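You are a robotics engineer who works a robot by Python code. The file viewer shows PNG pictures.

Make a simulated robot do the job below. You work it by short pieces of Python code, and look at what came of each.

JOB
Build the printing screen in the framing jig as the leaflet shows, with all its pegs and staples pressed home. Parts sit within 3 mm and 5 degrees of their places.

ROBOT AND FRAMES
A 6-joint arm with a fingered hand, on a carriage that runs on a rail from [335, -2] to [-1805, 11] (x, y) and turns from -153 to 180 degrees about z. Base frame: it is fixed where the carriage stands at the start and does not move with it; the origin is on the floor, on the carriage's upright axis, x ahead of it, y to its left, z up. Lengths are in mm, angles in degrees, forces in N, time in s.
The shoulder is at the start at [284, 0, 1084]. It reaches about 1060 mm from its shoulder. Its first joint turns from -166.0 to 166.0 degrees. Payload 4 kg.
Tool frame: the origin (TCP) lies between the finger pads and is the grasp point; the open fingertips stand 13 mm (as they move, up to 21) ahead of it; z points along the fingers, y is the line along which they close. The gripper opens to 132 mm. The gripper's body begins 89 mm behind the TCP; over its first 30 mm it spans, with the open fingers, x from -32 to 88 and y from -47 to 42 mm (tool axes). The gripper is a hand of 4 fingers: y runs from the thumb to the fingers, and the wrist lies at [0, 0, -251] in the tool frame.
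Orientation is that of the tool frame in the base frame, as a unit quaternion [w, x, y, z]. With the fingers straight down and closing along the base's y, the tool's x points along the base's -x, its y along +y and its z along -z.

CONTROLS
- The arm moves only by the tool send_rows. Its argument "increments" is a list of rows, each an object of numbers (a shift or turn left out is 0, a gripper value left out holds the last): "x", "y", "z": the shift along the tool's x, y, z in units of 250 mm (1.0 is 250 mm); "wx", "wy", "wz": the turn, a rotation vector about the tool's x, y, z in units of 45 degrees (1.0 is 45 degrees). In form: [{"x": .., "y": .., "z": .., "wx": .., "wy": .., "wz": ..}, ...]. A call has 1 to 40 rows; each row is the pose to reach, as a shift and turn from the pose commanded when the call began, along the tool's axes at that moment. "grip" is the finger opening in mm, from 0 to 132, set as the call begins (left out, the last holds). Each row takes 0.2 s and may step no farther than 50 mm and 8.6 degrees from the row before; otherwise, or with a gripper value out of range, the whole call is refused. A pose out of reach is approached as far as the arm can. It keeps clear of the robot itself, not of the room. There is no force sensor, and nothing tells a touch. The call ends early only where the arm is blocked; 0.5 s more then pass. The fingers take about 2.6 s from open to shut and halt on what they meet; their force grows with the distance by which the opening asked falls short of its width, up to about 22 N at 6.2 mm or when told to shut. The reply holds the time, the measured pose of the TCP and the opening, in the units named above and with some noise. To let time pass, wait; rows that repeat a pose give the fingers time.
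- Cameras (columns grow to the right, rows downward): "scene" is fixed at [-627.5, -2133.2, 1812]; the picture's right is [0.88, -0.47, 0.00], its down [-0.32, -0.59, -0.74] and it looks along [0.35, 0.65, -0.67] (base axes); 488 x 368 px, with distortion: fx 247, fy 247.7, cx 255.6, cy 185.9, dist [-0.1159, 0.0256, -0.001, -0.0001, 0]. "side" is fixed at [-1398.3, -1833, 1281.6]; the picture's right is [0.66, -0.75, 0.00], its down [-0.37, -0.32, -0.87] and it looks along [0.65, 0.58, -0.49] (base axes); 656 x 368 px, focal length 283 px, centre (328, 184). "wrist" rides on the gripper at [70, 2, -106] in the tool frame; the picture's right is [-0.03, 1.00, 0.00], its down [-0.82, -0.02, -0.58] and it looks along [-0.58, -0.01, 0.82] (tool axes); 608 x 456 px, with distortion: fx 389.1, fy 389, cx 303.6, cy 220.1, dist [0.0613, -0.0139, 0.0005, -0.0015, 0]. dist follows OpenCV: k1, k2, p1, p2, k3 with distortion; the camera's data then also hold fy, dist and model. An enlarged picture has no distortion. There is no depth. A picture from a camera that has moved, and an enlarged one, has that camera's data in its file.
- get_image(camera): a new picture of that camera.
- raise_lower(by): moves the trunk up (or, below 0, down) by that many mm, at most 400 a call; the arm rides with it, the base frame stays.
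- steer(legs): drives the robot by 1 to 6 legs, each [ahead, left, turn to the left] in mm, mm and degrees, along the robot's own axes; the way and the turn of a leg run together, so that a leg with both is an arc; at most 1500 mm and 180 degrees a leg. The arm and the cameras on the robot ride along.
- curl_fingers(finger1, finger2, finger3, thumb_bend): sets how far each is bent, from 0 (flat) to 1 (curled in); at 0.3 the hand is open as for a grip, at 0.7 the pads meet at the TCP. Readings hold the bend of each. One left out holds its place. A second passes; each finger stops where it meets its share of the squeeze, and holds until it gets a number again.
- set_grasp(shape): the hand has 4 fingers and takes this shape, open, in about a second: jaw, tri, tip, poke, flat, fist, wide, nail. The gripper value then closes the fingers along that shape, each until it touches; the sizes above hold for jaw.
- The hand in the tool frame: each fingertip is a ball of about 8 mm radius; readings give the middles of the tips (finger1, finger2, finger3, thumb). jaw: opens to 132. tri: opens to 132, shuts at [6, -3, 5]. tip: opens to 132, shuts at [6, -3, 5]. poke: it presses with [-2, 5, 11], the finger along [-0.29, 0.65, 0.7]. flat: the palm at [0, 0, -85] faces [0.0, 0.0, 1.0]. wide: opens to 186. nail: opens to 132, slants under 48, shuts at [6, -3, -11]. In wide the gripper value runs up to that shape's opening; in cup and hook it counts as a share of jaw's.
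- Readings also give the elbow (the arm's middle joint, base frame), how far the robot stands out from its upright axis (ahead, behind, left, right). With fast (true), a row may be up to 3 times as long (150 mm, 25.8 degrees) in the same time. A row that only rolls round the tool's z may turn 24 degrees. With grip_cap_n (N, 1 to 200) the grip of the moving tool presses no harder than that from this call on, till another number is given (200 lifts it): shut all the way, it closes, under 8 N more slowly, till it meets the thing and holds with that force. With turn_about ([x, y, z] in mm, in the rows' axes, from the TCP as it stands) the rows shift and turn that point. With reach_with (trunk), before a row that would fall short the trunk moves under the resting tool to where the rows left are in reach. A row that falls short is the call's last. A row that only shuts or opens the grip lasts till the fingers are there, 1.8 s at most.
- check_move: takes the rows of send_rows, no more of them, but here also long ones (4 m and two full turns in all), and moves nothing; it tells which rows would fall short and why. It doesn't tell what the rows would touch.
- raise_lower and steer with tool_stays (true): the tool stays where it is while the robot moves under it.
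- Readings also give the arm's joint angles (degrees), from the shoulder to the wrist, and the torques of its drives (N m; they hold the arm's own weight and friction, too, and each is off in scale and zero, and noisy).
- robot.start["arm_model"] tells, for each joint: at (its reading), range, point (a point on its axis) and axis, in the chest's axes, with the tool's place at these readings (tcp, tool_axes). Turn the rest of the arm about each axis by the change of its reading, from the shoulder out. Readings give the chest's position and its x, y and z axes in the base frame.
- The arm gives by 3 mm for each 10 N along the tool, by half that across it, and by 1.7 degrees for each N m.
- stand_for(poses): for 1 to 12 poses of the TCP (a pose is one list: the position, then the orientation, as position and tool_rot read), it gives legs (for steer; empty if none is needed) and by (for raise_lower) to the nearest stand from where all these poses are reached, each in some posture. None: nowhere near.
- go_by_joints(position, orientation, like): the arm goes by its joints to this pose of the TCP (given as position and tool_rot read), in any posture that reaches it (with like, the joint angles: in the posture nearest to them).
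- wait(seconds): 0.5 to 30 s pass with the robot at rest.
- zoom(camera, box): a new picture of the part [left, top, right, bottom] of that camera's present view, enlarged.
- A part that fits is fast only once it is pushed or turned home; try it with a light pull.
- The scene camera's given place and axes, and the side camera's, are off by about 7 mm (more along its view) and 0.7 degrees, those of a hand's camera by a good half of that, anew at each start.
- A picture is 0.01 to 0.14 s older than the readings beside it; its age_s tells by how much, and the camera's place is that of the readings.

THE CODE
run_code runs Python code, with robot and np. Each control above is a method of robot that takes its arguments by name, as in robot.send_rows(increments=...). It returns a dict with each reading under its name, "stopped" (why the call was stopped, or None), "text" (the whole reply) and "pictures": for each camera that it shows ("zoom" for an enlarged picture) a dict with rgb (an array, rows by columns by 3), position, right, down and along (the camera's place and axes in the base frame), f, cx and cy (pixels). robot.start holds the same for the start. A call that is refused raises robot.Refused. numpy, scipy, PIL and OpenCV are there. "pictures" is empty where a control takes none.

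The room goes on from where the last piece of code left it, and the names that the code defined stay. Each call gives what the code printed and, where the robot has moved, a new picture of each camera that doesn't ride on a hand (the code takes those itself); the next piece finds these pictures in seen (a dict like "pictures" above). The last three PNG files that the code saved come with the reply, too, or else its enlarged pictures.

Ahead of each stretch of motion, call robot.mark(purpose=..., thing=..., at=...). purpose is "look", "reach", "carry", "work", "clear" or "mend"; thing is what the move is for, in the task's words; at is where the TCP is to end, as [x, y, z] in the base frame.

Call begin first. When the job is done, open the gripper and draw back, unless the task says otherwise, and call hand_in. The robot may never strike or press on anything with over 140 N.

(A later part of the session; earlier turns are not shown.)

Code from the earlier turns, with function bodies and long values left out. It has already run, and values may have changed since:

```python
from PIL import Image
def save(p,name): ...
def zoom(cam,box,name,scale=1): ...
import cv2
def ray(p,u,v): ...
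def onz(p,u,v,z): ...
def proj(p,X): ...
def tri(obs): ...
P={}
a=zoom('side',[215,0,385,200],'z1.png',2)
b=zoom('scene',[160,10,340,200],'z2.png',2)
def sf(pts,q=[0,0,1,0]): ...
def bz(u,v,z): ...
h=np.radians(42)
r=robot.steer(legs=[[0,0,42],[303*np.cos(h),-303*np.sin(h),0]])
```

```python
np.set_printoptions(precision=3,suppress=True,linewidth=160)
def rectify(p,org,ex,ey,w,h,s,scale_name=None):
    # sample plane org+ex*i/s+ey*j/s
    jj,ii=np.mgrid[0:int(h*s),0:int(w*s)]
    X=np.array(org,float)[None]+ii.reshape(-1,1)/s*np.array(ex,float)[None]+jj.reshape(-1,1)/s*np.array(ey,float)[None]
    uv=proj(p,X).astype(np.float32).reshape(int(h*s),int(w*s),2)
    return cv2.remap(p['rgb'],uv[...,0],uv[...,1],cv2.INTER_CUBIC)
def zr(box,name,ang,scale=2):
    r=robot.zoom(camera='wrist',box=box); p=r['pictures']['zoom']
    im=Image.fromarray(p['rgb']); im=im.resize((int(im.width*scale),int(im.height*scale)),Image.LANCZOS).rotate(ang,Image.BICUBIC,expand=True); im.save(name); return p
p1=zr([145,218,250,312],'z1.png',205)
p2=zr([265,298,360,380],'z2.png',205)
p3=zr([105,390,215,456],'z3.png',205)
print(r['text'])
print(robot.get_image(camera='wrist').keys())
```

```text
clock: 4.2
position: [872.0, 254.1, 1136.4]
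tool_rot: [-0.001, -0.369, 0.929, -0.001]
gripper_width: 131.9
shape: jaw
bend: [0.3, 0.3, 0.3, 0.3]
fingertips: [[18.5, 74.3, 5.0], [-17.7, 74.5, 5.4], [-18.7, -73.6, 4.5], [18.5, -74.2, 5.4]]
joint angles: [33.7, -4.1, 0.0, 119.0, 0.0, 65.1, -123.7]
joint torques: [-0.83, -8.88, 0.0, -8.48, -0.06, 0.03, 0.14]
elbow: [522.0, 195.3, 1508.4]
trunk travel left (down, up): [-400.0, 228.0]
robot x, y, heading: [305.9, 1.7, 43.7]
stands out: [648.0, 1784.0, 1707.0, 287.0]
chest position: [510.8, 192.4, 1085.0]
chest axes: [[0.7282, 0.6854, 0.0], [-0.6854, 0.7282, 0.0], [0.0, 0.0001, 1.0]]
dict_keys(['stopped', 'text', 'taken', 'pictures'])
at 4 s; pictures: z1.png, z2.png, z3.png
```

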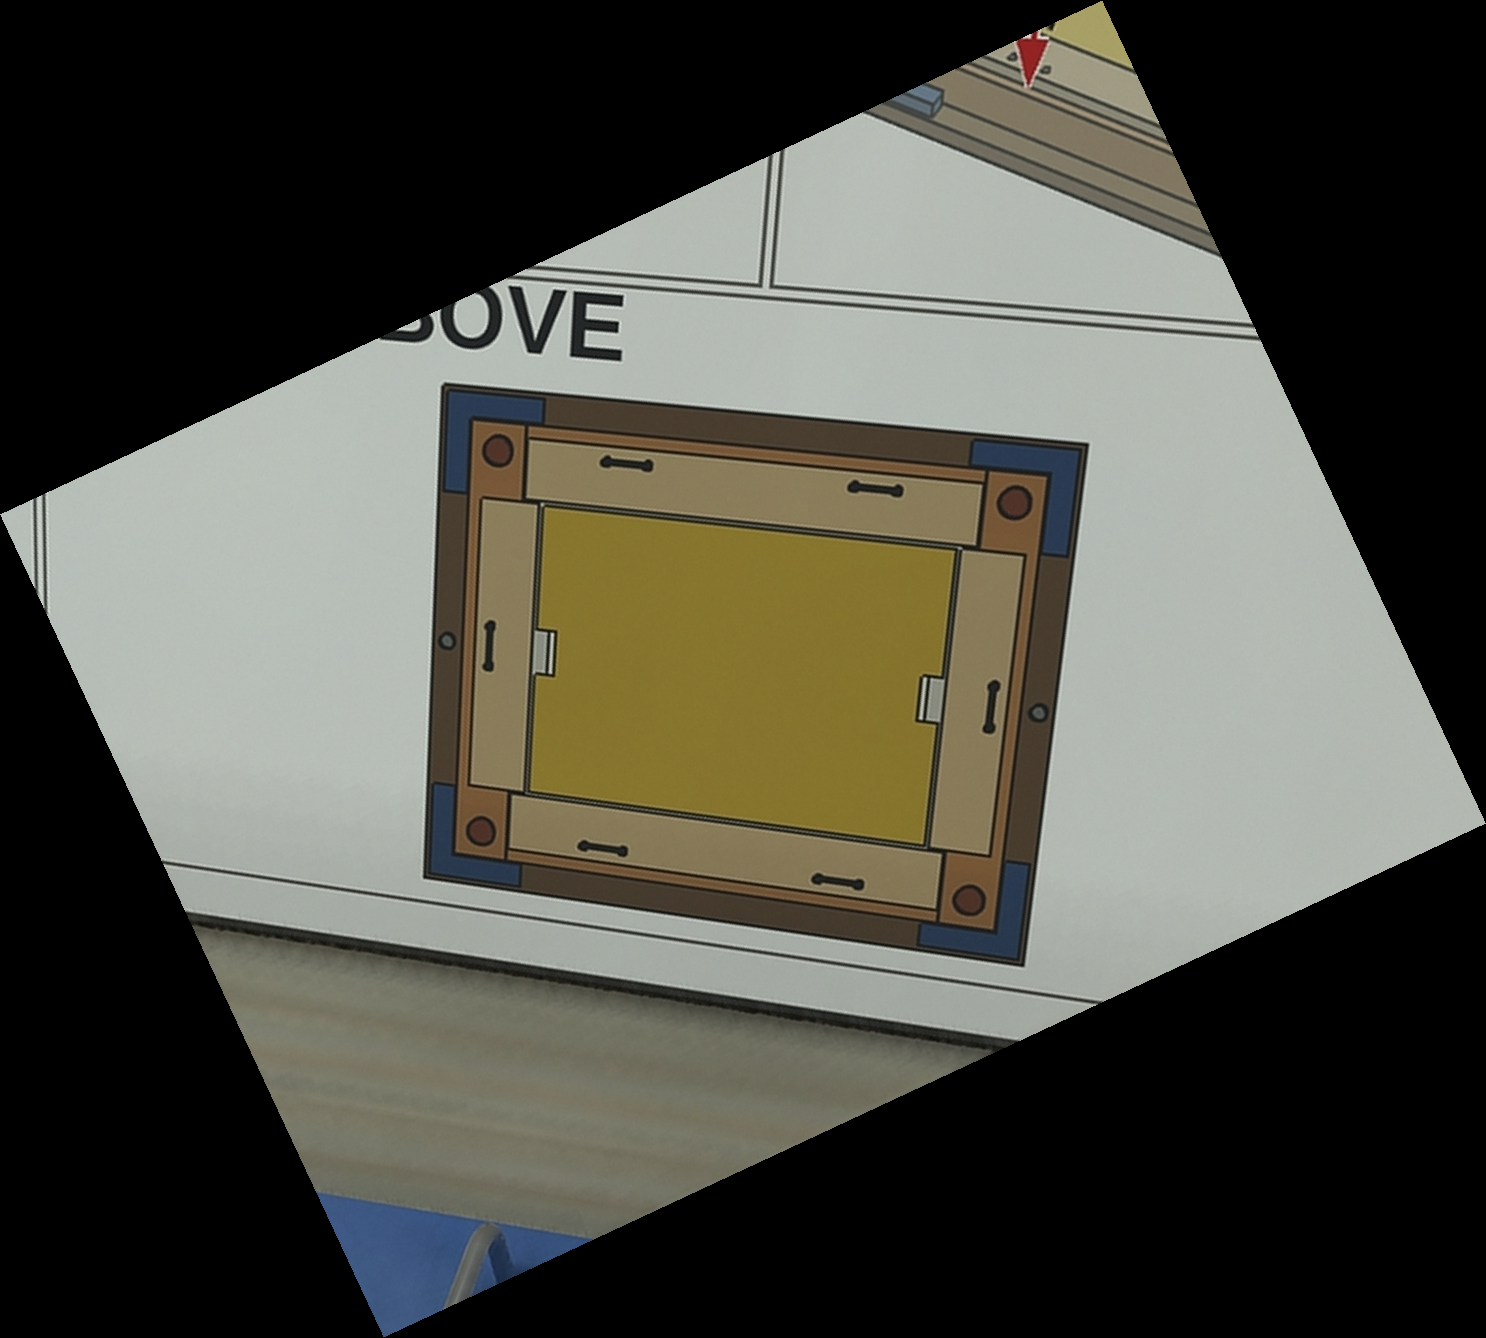

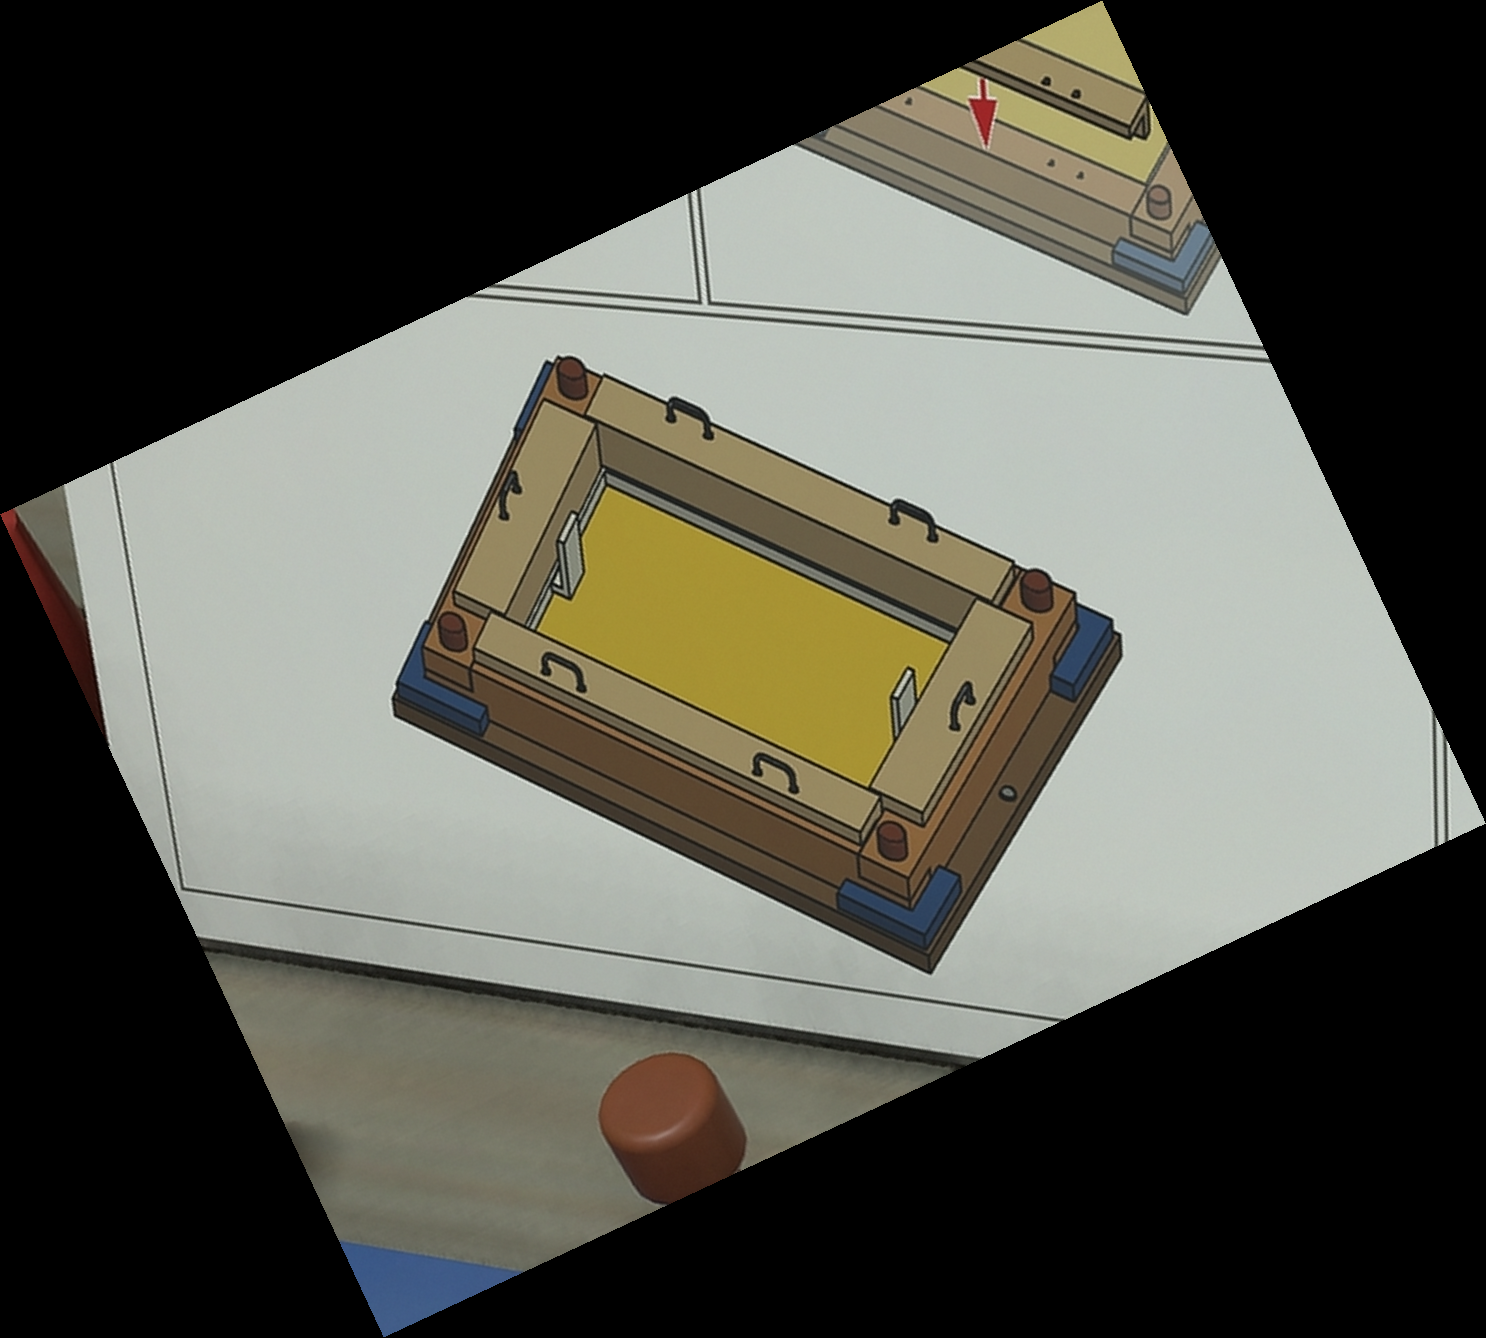

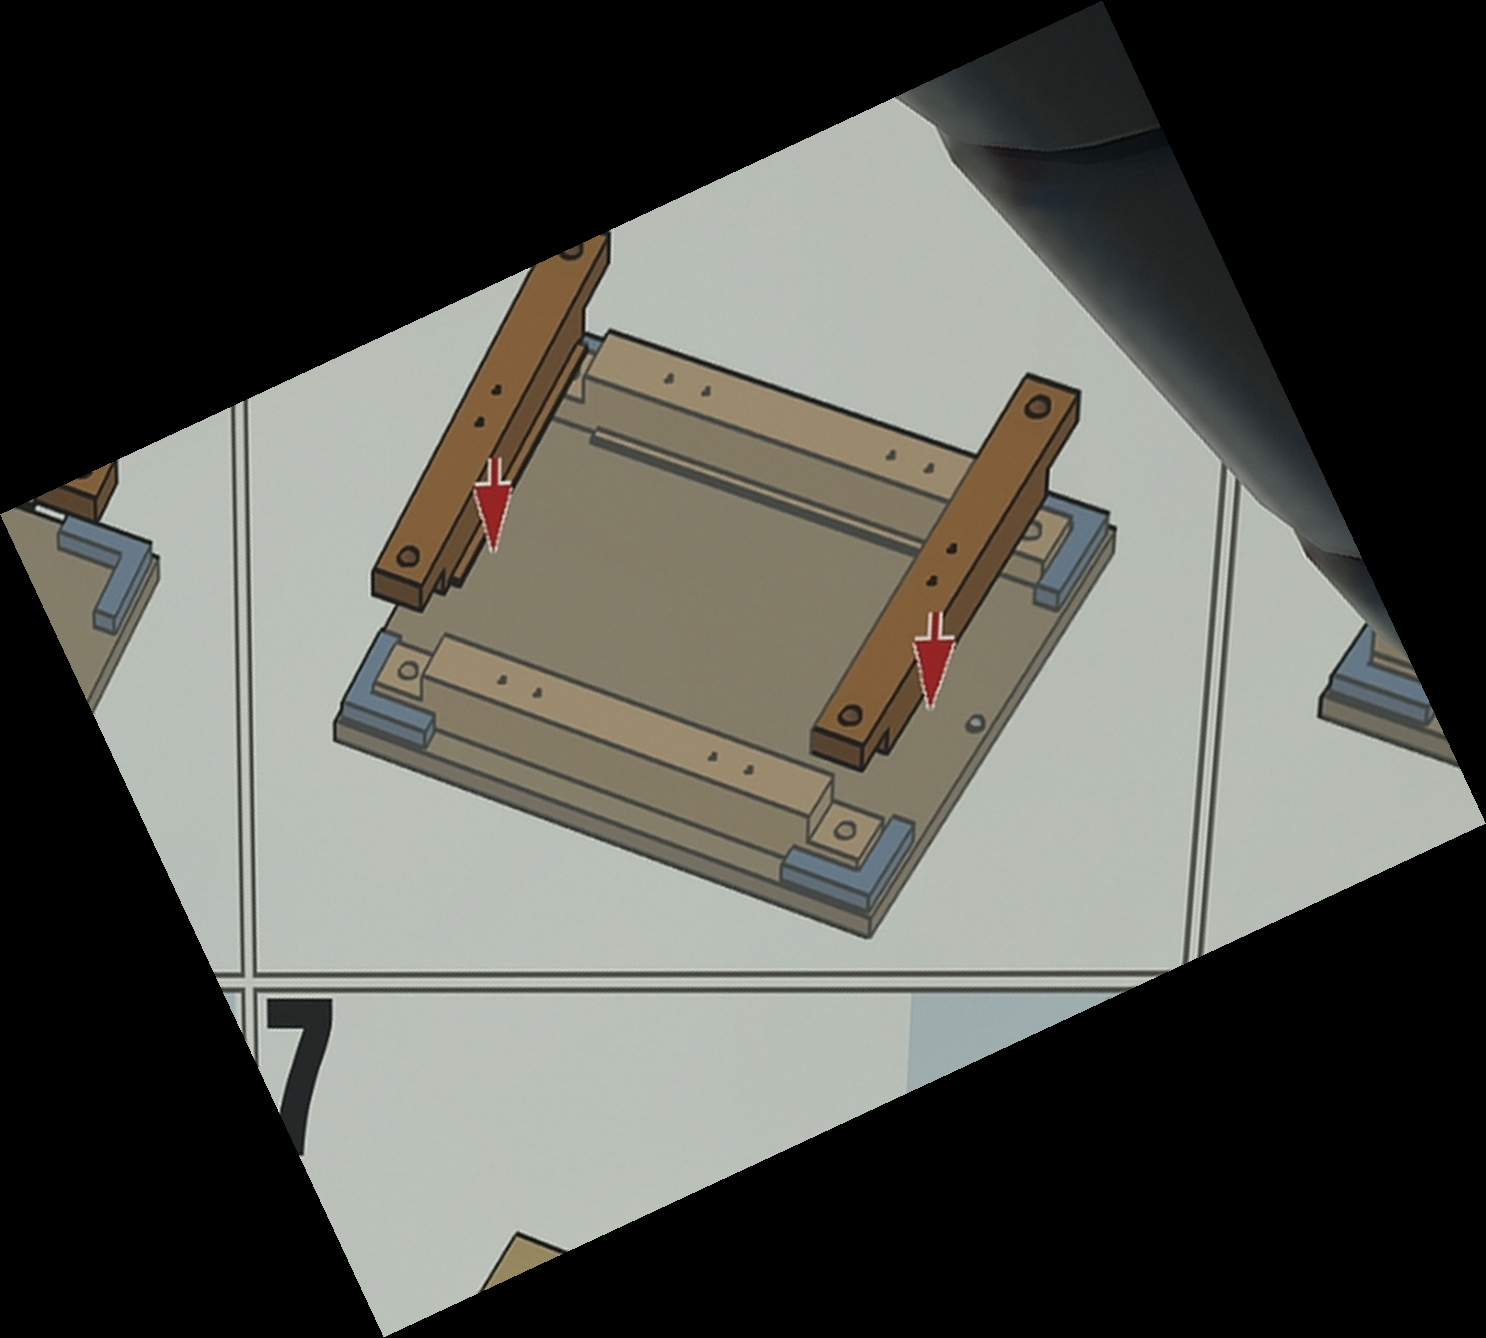

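```python
def zr(box,name,ang,scale=1.6):
    r=robot.zoom(camera='wrist',box=box); p=r['pictures']['zoom']
    im=Image.fromarray(p['rgb']); im=im.resize((int(im.width*scale),int(im.height*scale)),Image.LANCZOS).rotate(ang,Image.BICUBIC,expand=True); im.save(name); return p
p1=zr([270,372,360,450],'z1.png',205)
p2=zr([205,340,300,420],'z2.png',205)
p3=zr([135,308,240,388],'z3.png',205)
```

```text
at 4 s; pictures: z1.png, z2.png, z3.png
```

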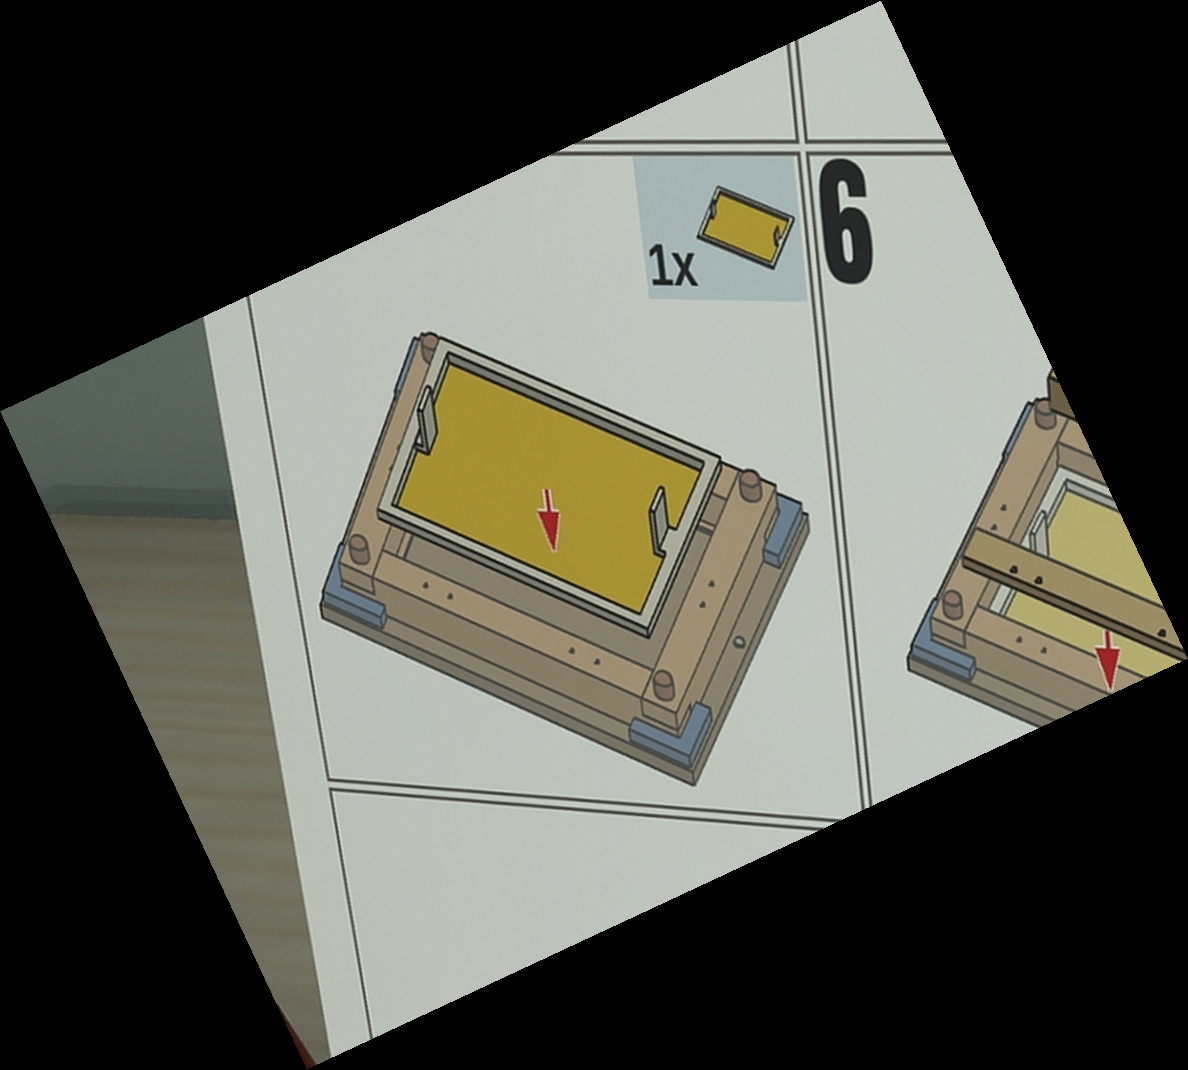

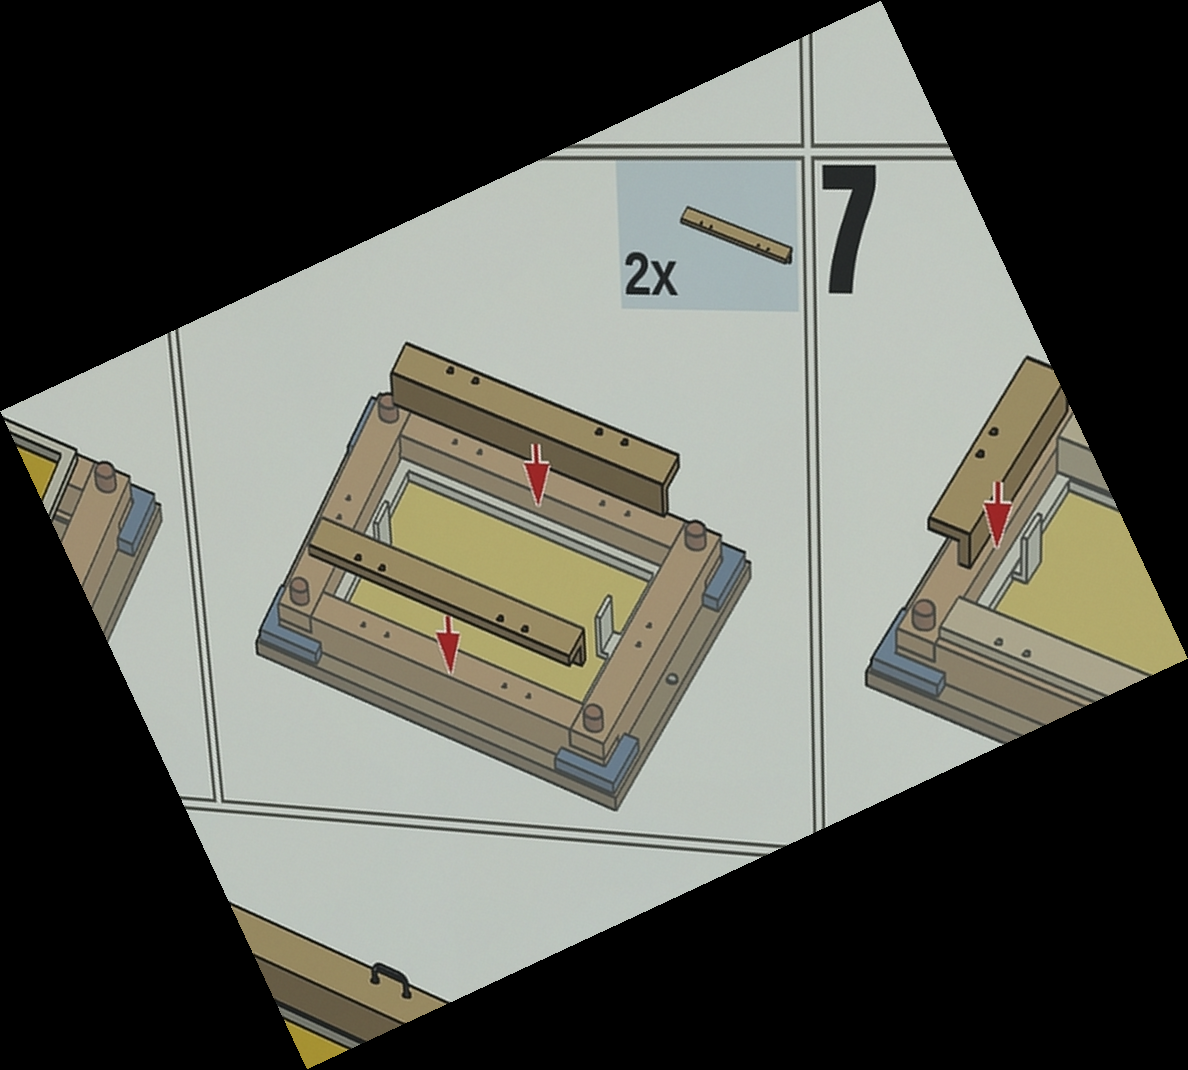

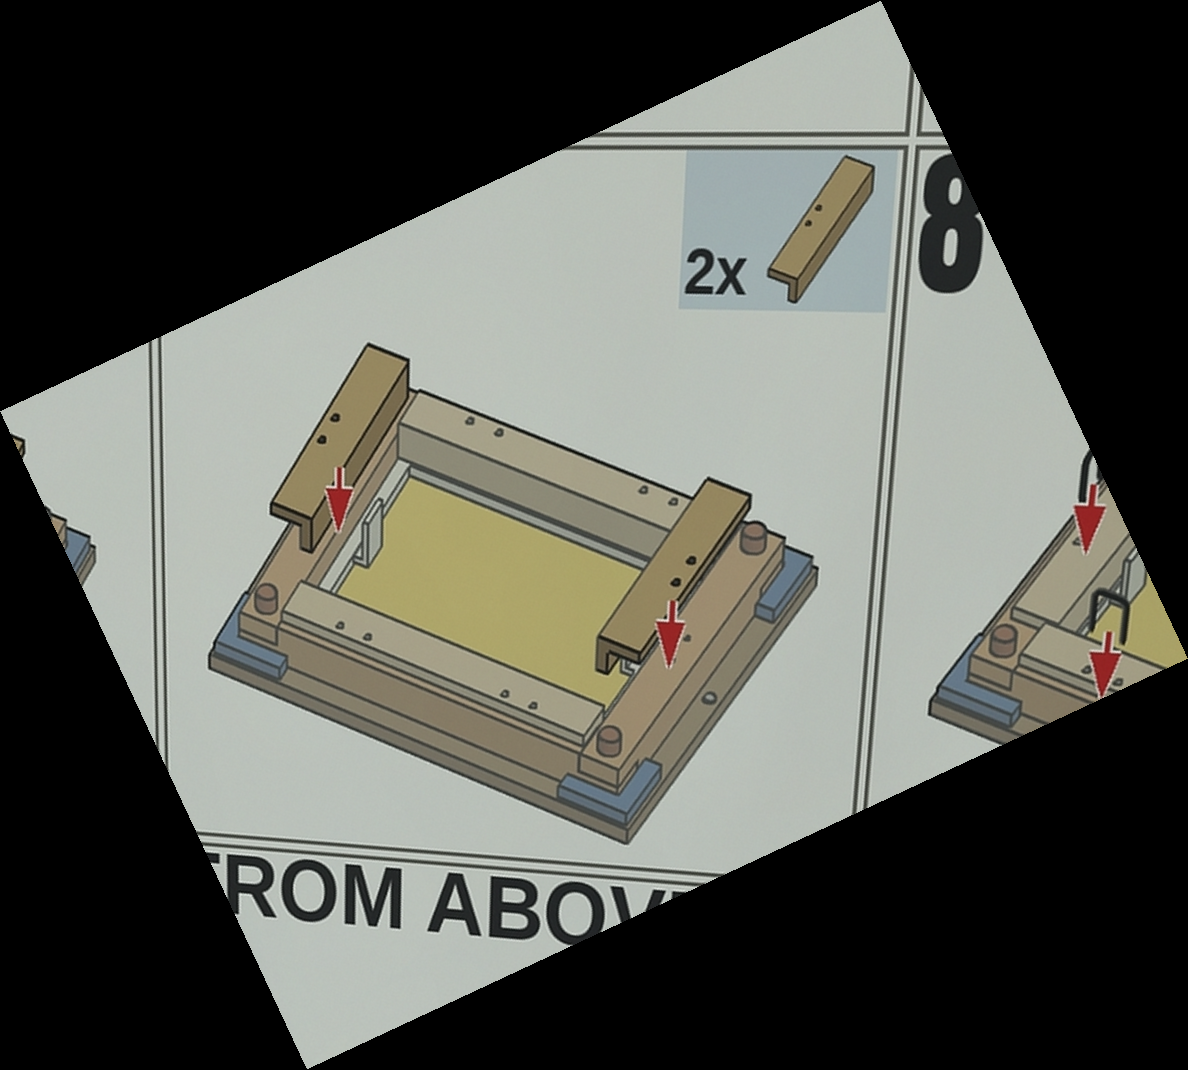

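```python
p1=zr([85,265,175,345],'z1.png',205)
p2=zr([185,400,290,456],'z2.png',205)
P['w1pegs']=zoom('wrist',[315,245,445,345],'z3.png',2)
```

```text
at 4 s; pictures: z1.png, z2.png, z3.png
```

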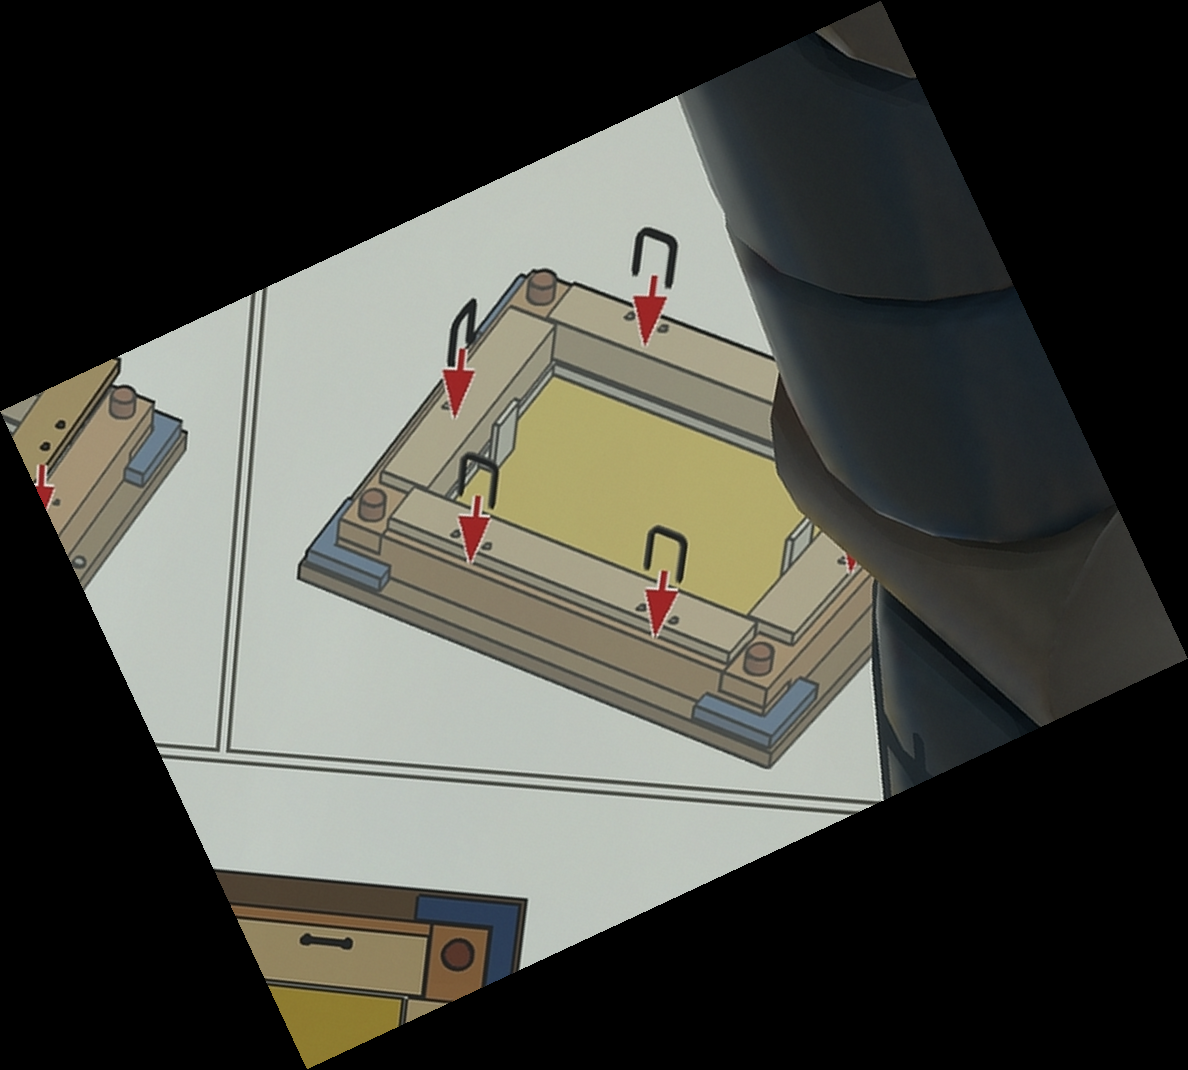

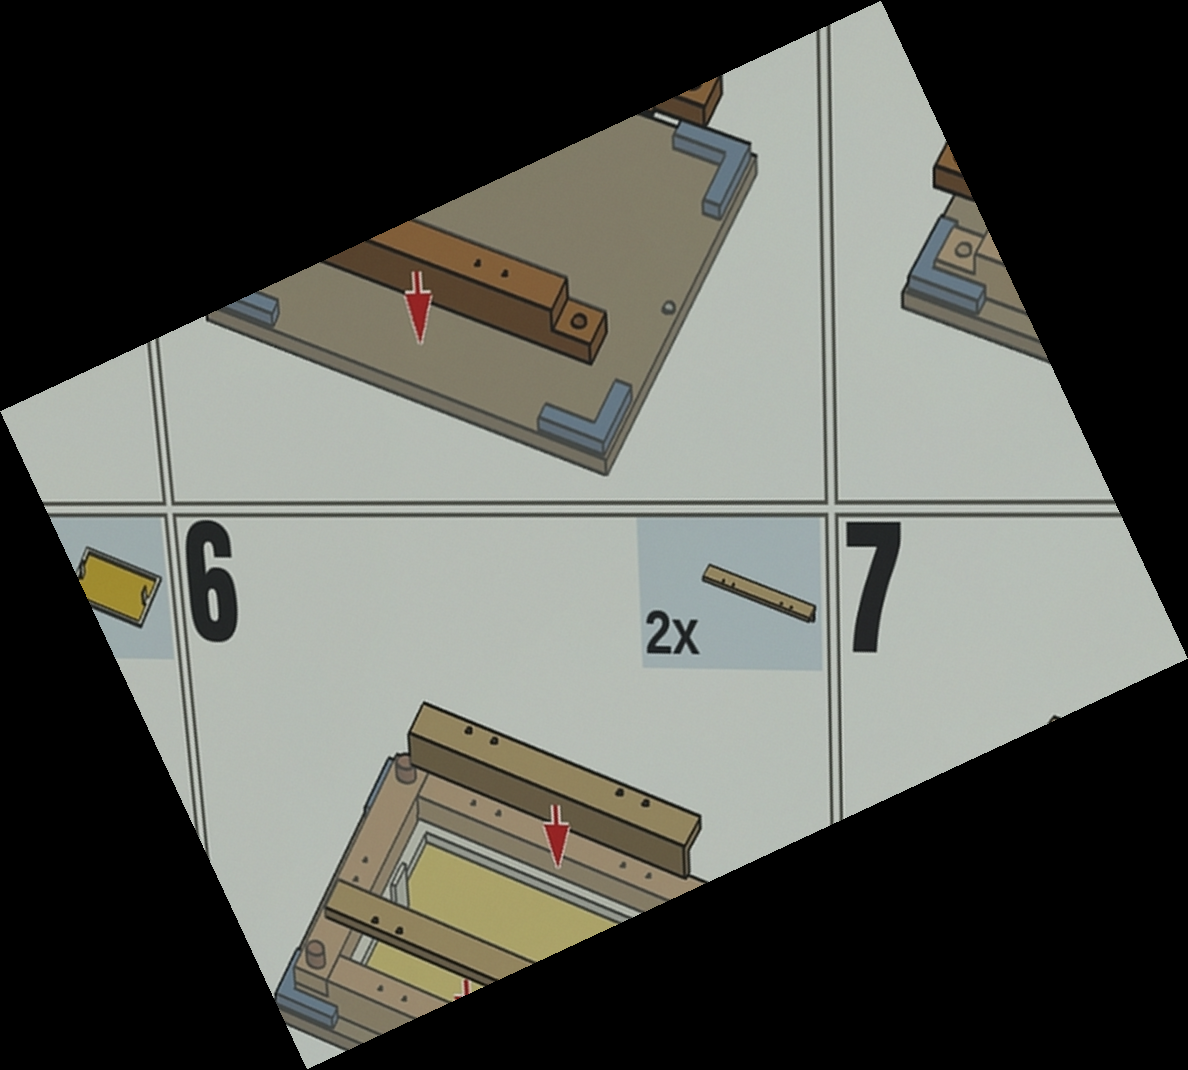

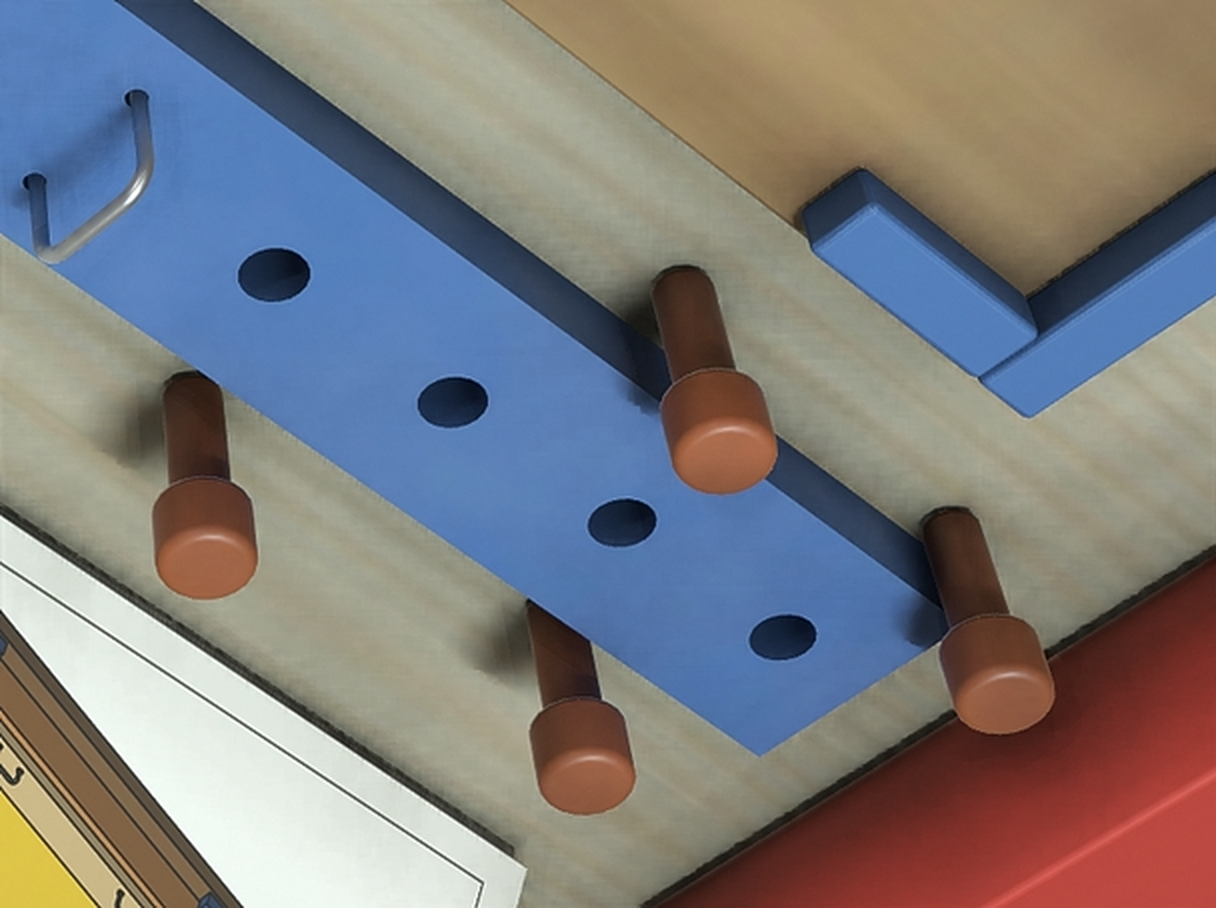

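```python
import time
t=time.time()
L=[robot.get_image(camera='wrist')['pictures']['wrist'] for i in range(8)]
print(time.time()-t)
for p in L: print(p['position'],p['right'],p['along'],p['age_s'])
P['w1bars']=zoom('wrist',[100,0,340,180],'z1.png',2)
P['w1st']=zoom('wrist',[160,130,350,280],'z2.png',2)
P['w1jig']=zoom('wrist',[220,30,360,180],'z3.png',2)
```

```text
6.607212543487549
[ 821.1  207.3 1243.9] [-0.665  0.747 -0.   ] [ 0.431  0.385 -0.816] 0.045
[ 821.1  207.3 1243.9] [-0.665  0.747 -0.   ] [ 0.431  0.385 -0.816] 0.045
[ 821.1  207.3 1243.9] [-0.665  0.747 -0.   ] [ 0.431  0.385 -0.816] 0.045
[ 821.1  207.3 1243.9] [-0.665  0.747 -0.   ] [ 0.431  0.385 -0.816] 0.045
[ 821.1  207.3 1243.9] [-0.665  0.747 -0.   ] [ 0.431  0.385 -0.816] 0.045
[ 821.1  207.3 1243.9] [-0.665  0.747 -0.   ] [ 0.431  0.385 -0.816] 0.045
[ 821.1  207.3 1243.9] [-0.665  0.747 -0.   ] [ 0.431  0.385 -0.816] 0.045
[ 821.1  207.3 1243.9] [-0.665  0.747 -0.   ] [ 0.431  0.385 -0.816] 0.045
at 4 s; pictures: z1.png, z2.png, z3.png
```

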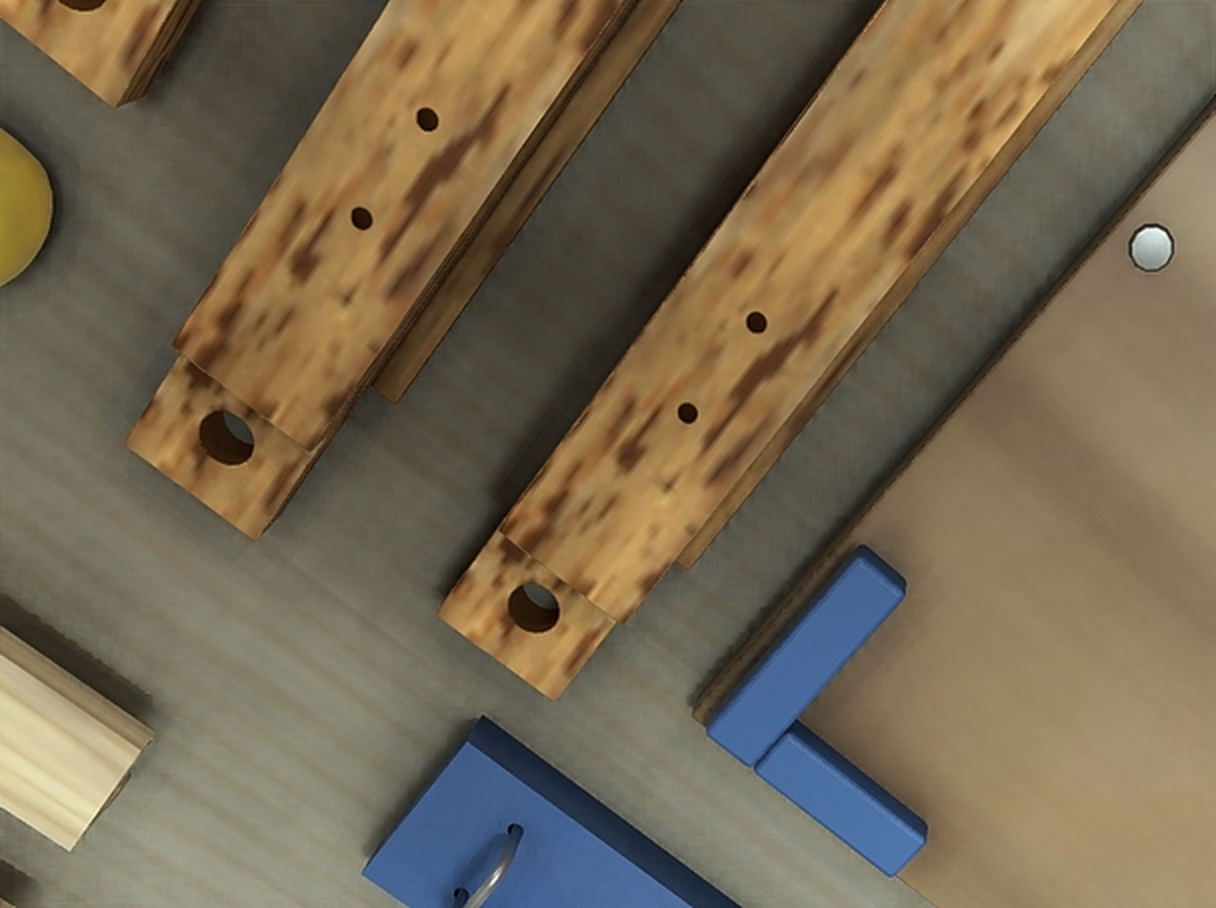

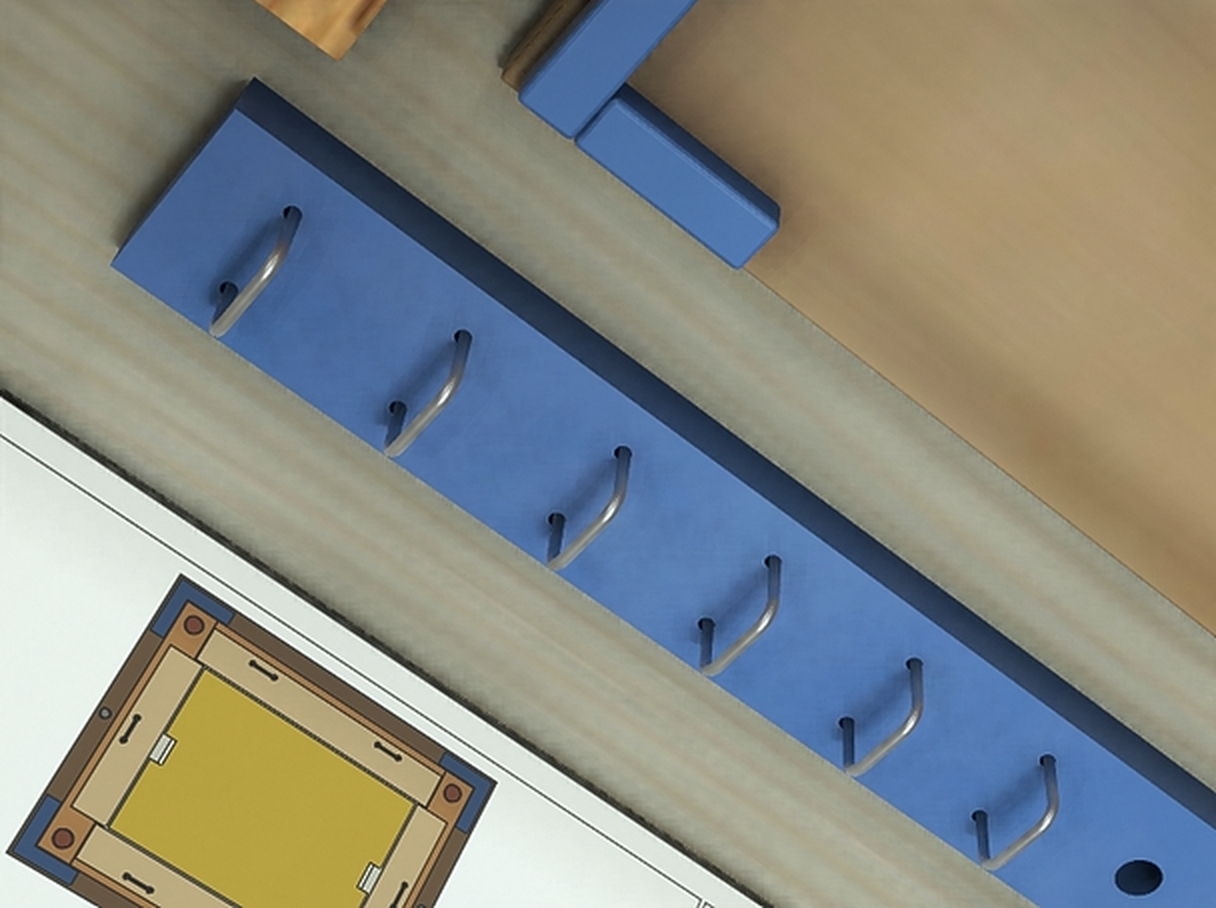

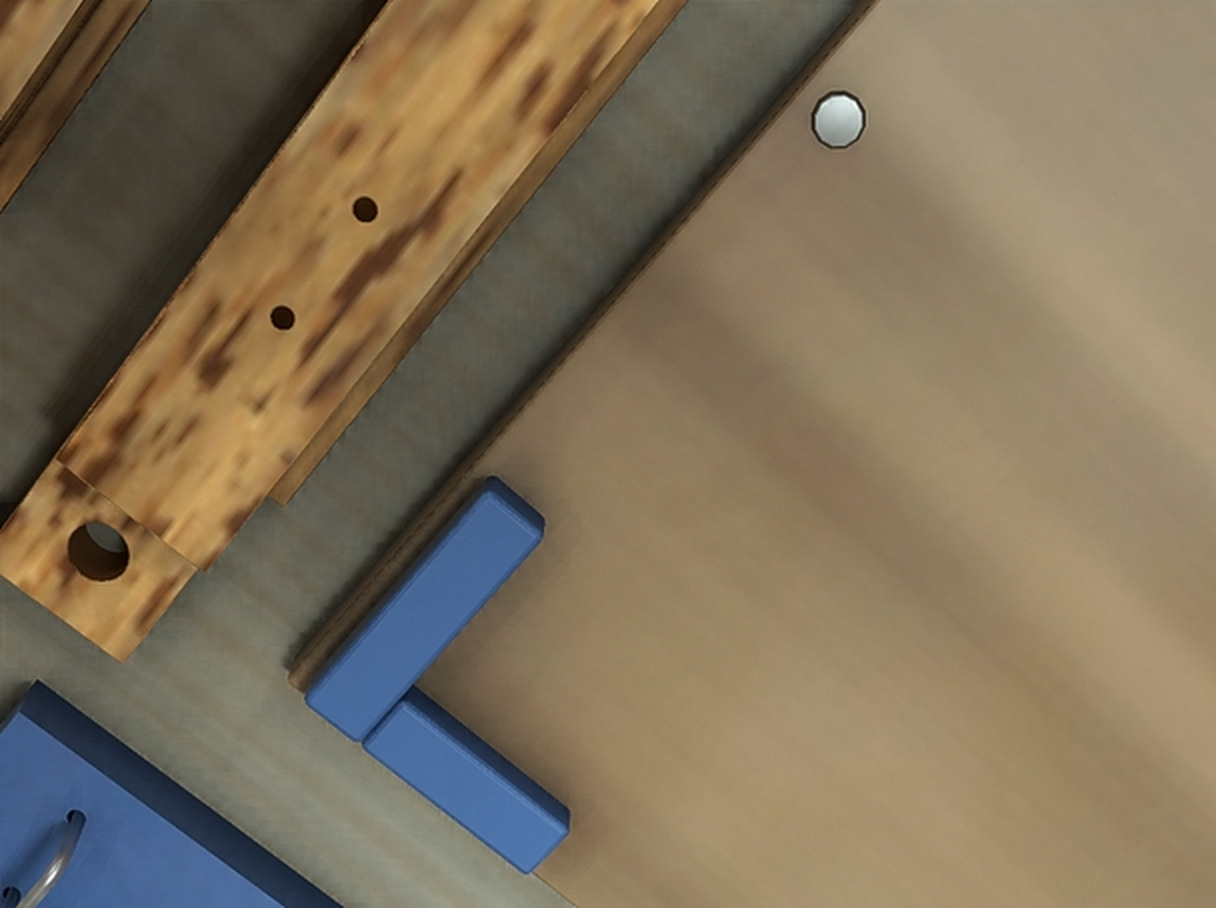

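```python
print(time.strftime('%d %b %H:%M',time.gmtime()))
np.set_printoptions(precision=4,suppress=True,linewidth=160)
lib='''
import numpy as np, cv2, time, pickle
from PIL import Image, ImageDraw
from scipy.spatial.transform import Rotation as Rot, Slerp
from scipy.optimize import least_squares
from scipy import ndimage as ndi
def Rdown(psi):
    return Rot.from_euler('z',psi,degrees=True).as_matrix()@np.diag([-1.,1,-1])
def qR(q): return Rot.from_quat([q[1],q[2],q[3],q[0]]).as_matrix()
def camR(p):
    M=np.stack([p['right'],p['down'],p['along']],1).astype(float)
    U,_,V=np.linalg.svd(M); return U@V
def mosaic(n=3,F=None,box=(0,0,608,456)):
    base=robot.get_image(camera='wrist')['pictures']['wrist']
    x0,y0,x1,y1=box
    w=608/n;h=456/n
    nx=int(np.ceil((x1-x0)/w-1e-6));ny=int(np.ceil((y1-y0)/h-1e-6))
    tiles=[]
    for j in range(ny):
        for i in range(nx):
            l=x0+(i*(x1-x0-w)/(nx-1) if nx>1 else (x1-x0-w)/2); t=y0+(j*(y1-y0-h)/(ny-1) if ny>1 else (y1-y0-h)/2)
            b=[max(0,l-4),max(0,t-3),min(608,l+w+4),min(456,t+h+3)]
            tiles.append(robot.zoom(camera='wrist',box=[int(round(v)) for v in b])['pictures']['zoom'])
    F=F or 389.*n; s=F/389.
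    W=int((x1-x0)*s);H=int((y1-y0)*s);cx=(303.6-x0)*s;cy=(220.1-y0)*s
    acc=np.zeros((H,W,3),np.float32);ws=np.zeros((H,W),np.float32)
    for p in tiles:
        k=F/p['f'];M=np.array([[k,0,cx-k*p['cx']],[0,k,cy-k*p['cy']]])
        hh,ww=p['rgb'].shape[:2]
        wt=np.minimum(np.minimum(np.arange(hh),np.arange(hh)[::-1])[:,None],np.minimum(np.arange(ww),np.arange(ww)[::-1])[None]).astype(np.float32)
        wt=np.clip(wt,0,8)
        a=cv2.warpAffine(p['rgb'].astype(np.float32),M,(W,H),flags=cv2.INTER_CUBIC,borderMode=cv2.BORDER_REPLICATE)
        wt=cv2.warpAffine(wt,M,(W,H))
        acc+=a*wt[...,None];ws+=wt
    rgb=np.clip(acc/np.maximum(ws,1e-3)[...,None],0,255).astype(np.uint8)
    return dict(rgb=rgb,position=np.array(base['position']),right=base['right'],down=base['down'],along=base['along'],f=F,cx=cx,cy=cy,base=base)
'''
exec(lib)
ST={}
t=time.time(); ST[1]=mosaic(3); print(time.time()-t)
Image.fromarray(ST[1]['rgb']).save('m.png')
Rc0=camR(P['w0']);Rc1=camR(P['w1'])
print(Rot.from_matrix(Rc1@Rc0.T).as_rotvec(degrees=True))
print(Rdown(0).T@Rc0)
print(robot.check_move(increments=[dict(z=0.1,grip=60)])['text'])
```

```text
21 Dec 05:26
13.891711473464966
[ 0.0374 -0.0141 43.1632]
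[[-0.0252 -0.816  -0.5775]
 [ 0.9997 -0.0202 -0.0151]
 [ 0.0007 -0.5777  0.8163]]
Traceback (most recent call last):
  File "code14", line 48, in <module>
    print(robot.check_move(increments=[dict(z=0.1,grip=60)])['text'])
          ~~~~~~~~~~~~~~~~^^^^^^^^^^^^^^^^^^^^^^^^^^^^^^^^^^
Refused: a row must be an object with the names that the interface gives
at 4 s; pictures: m.png
```

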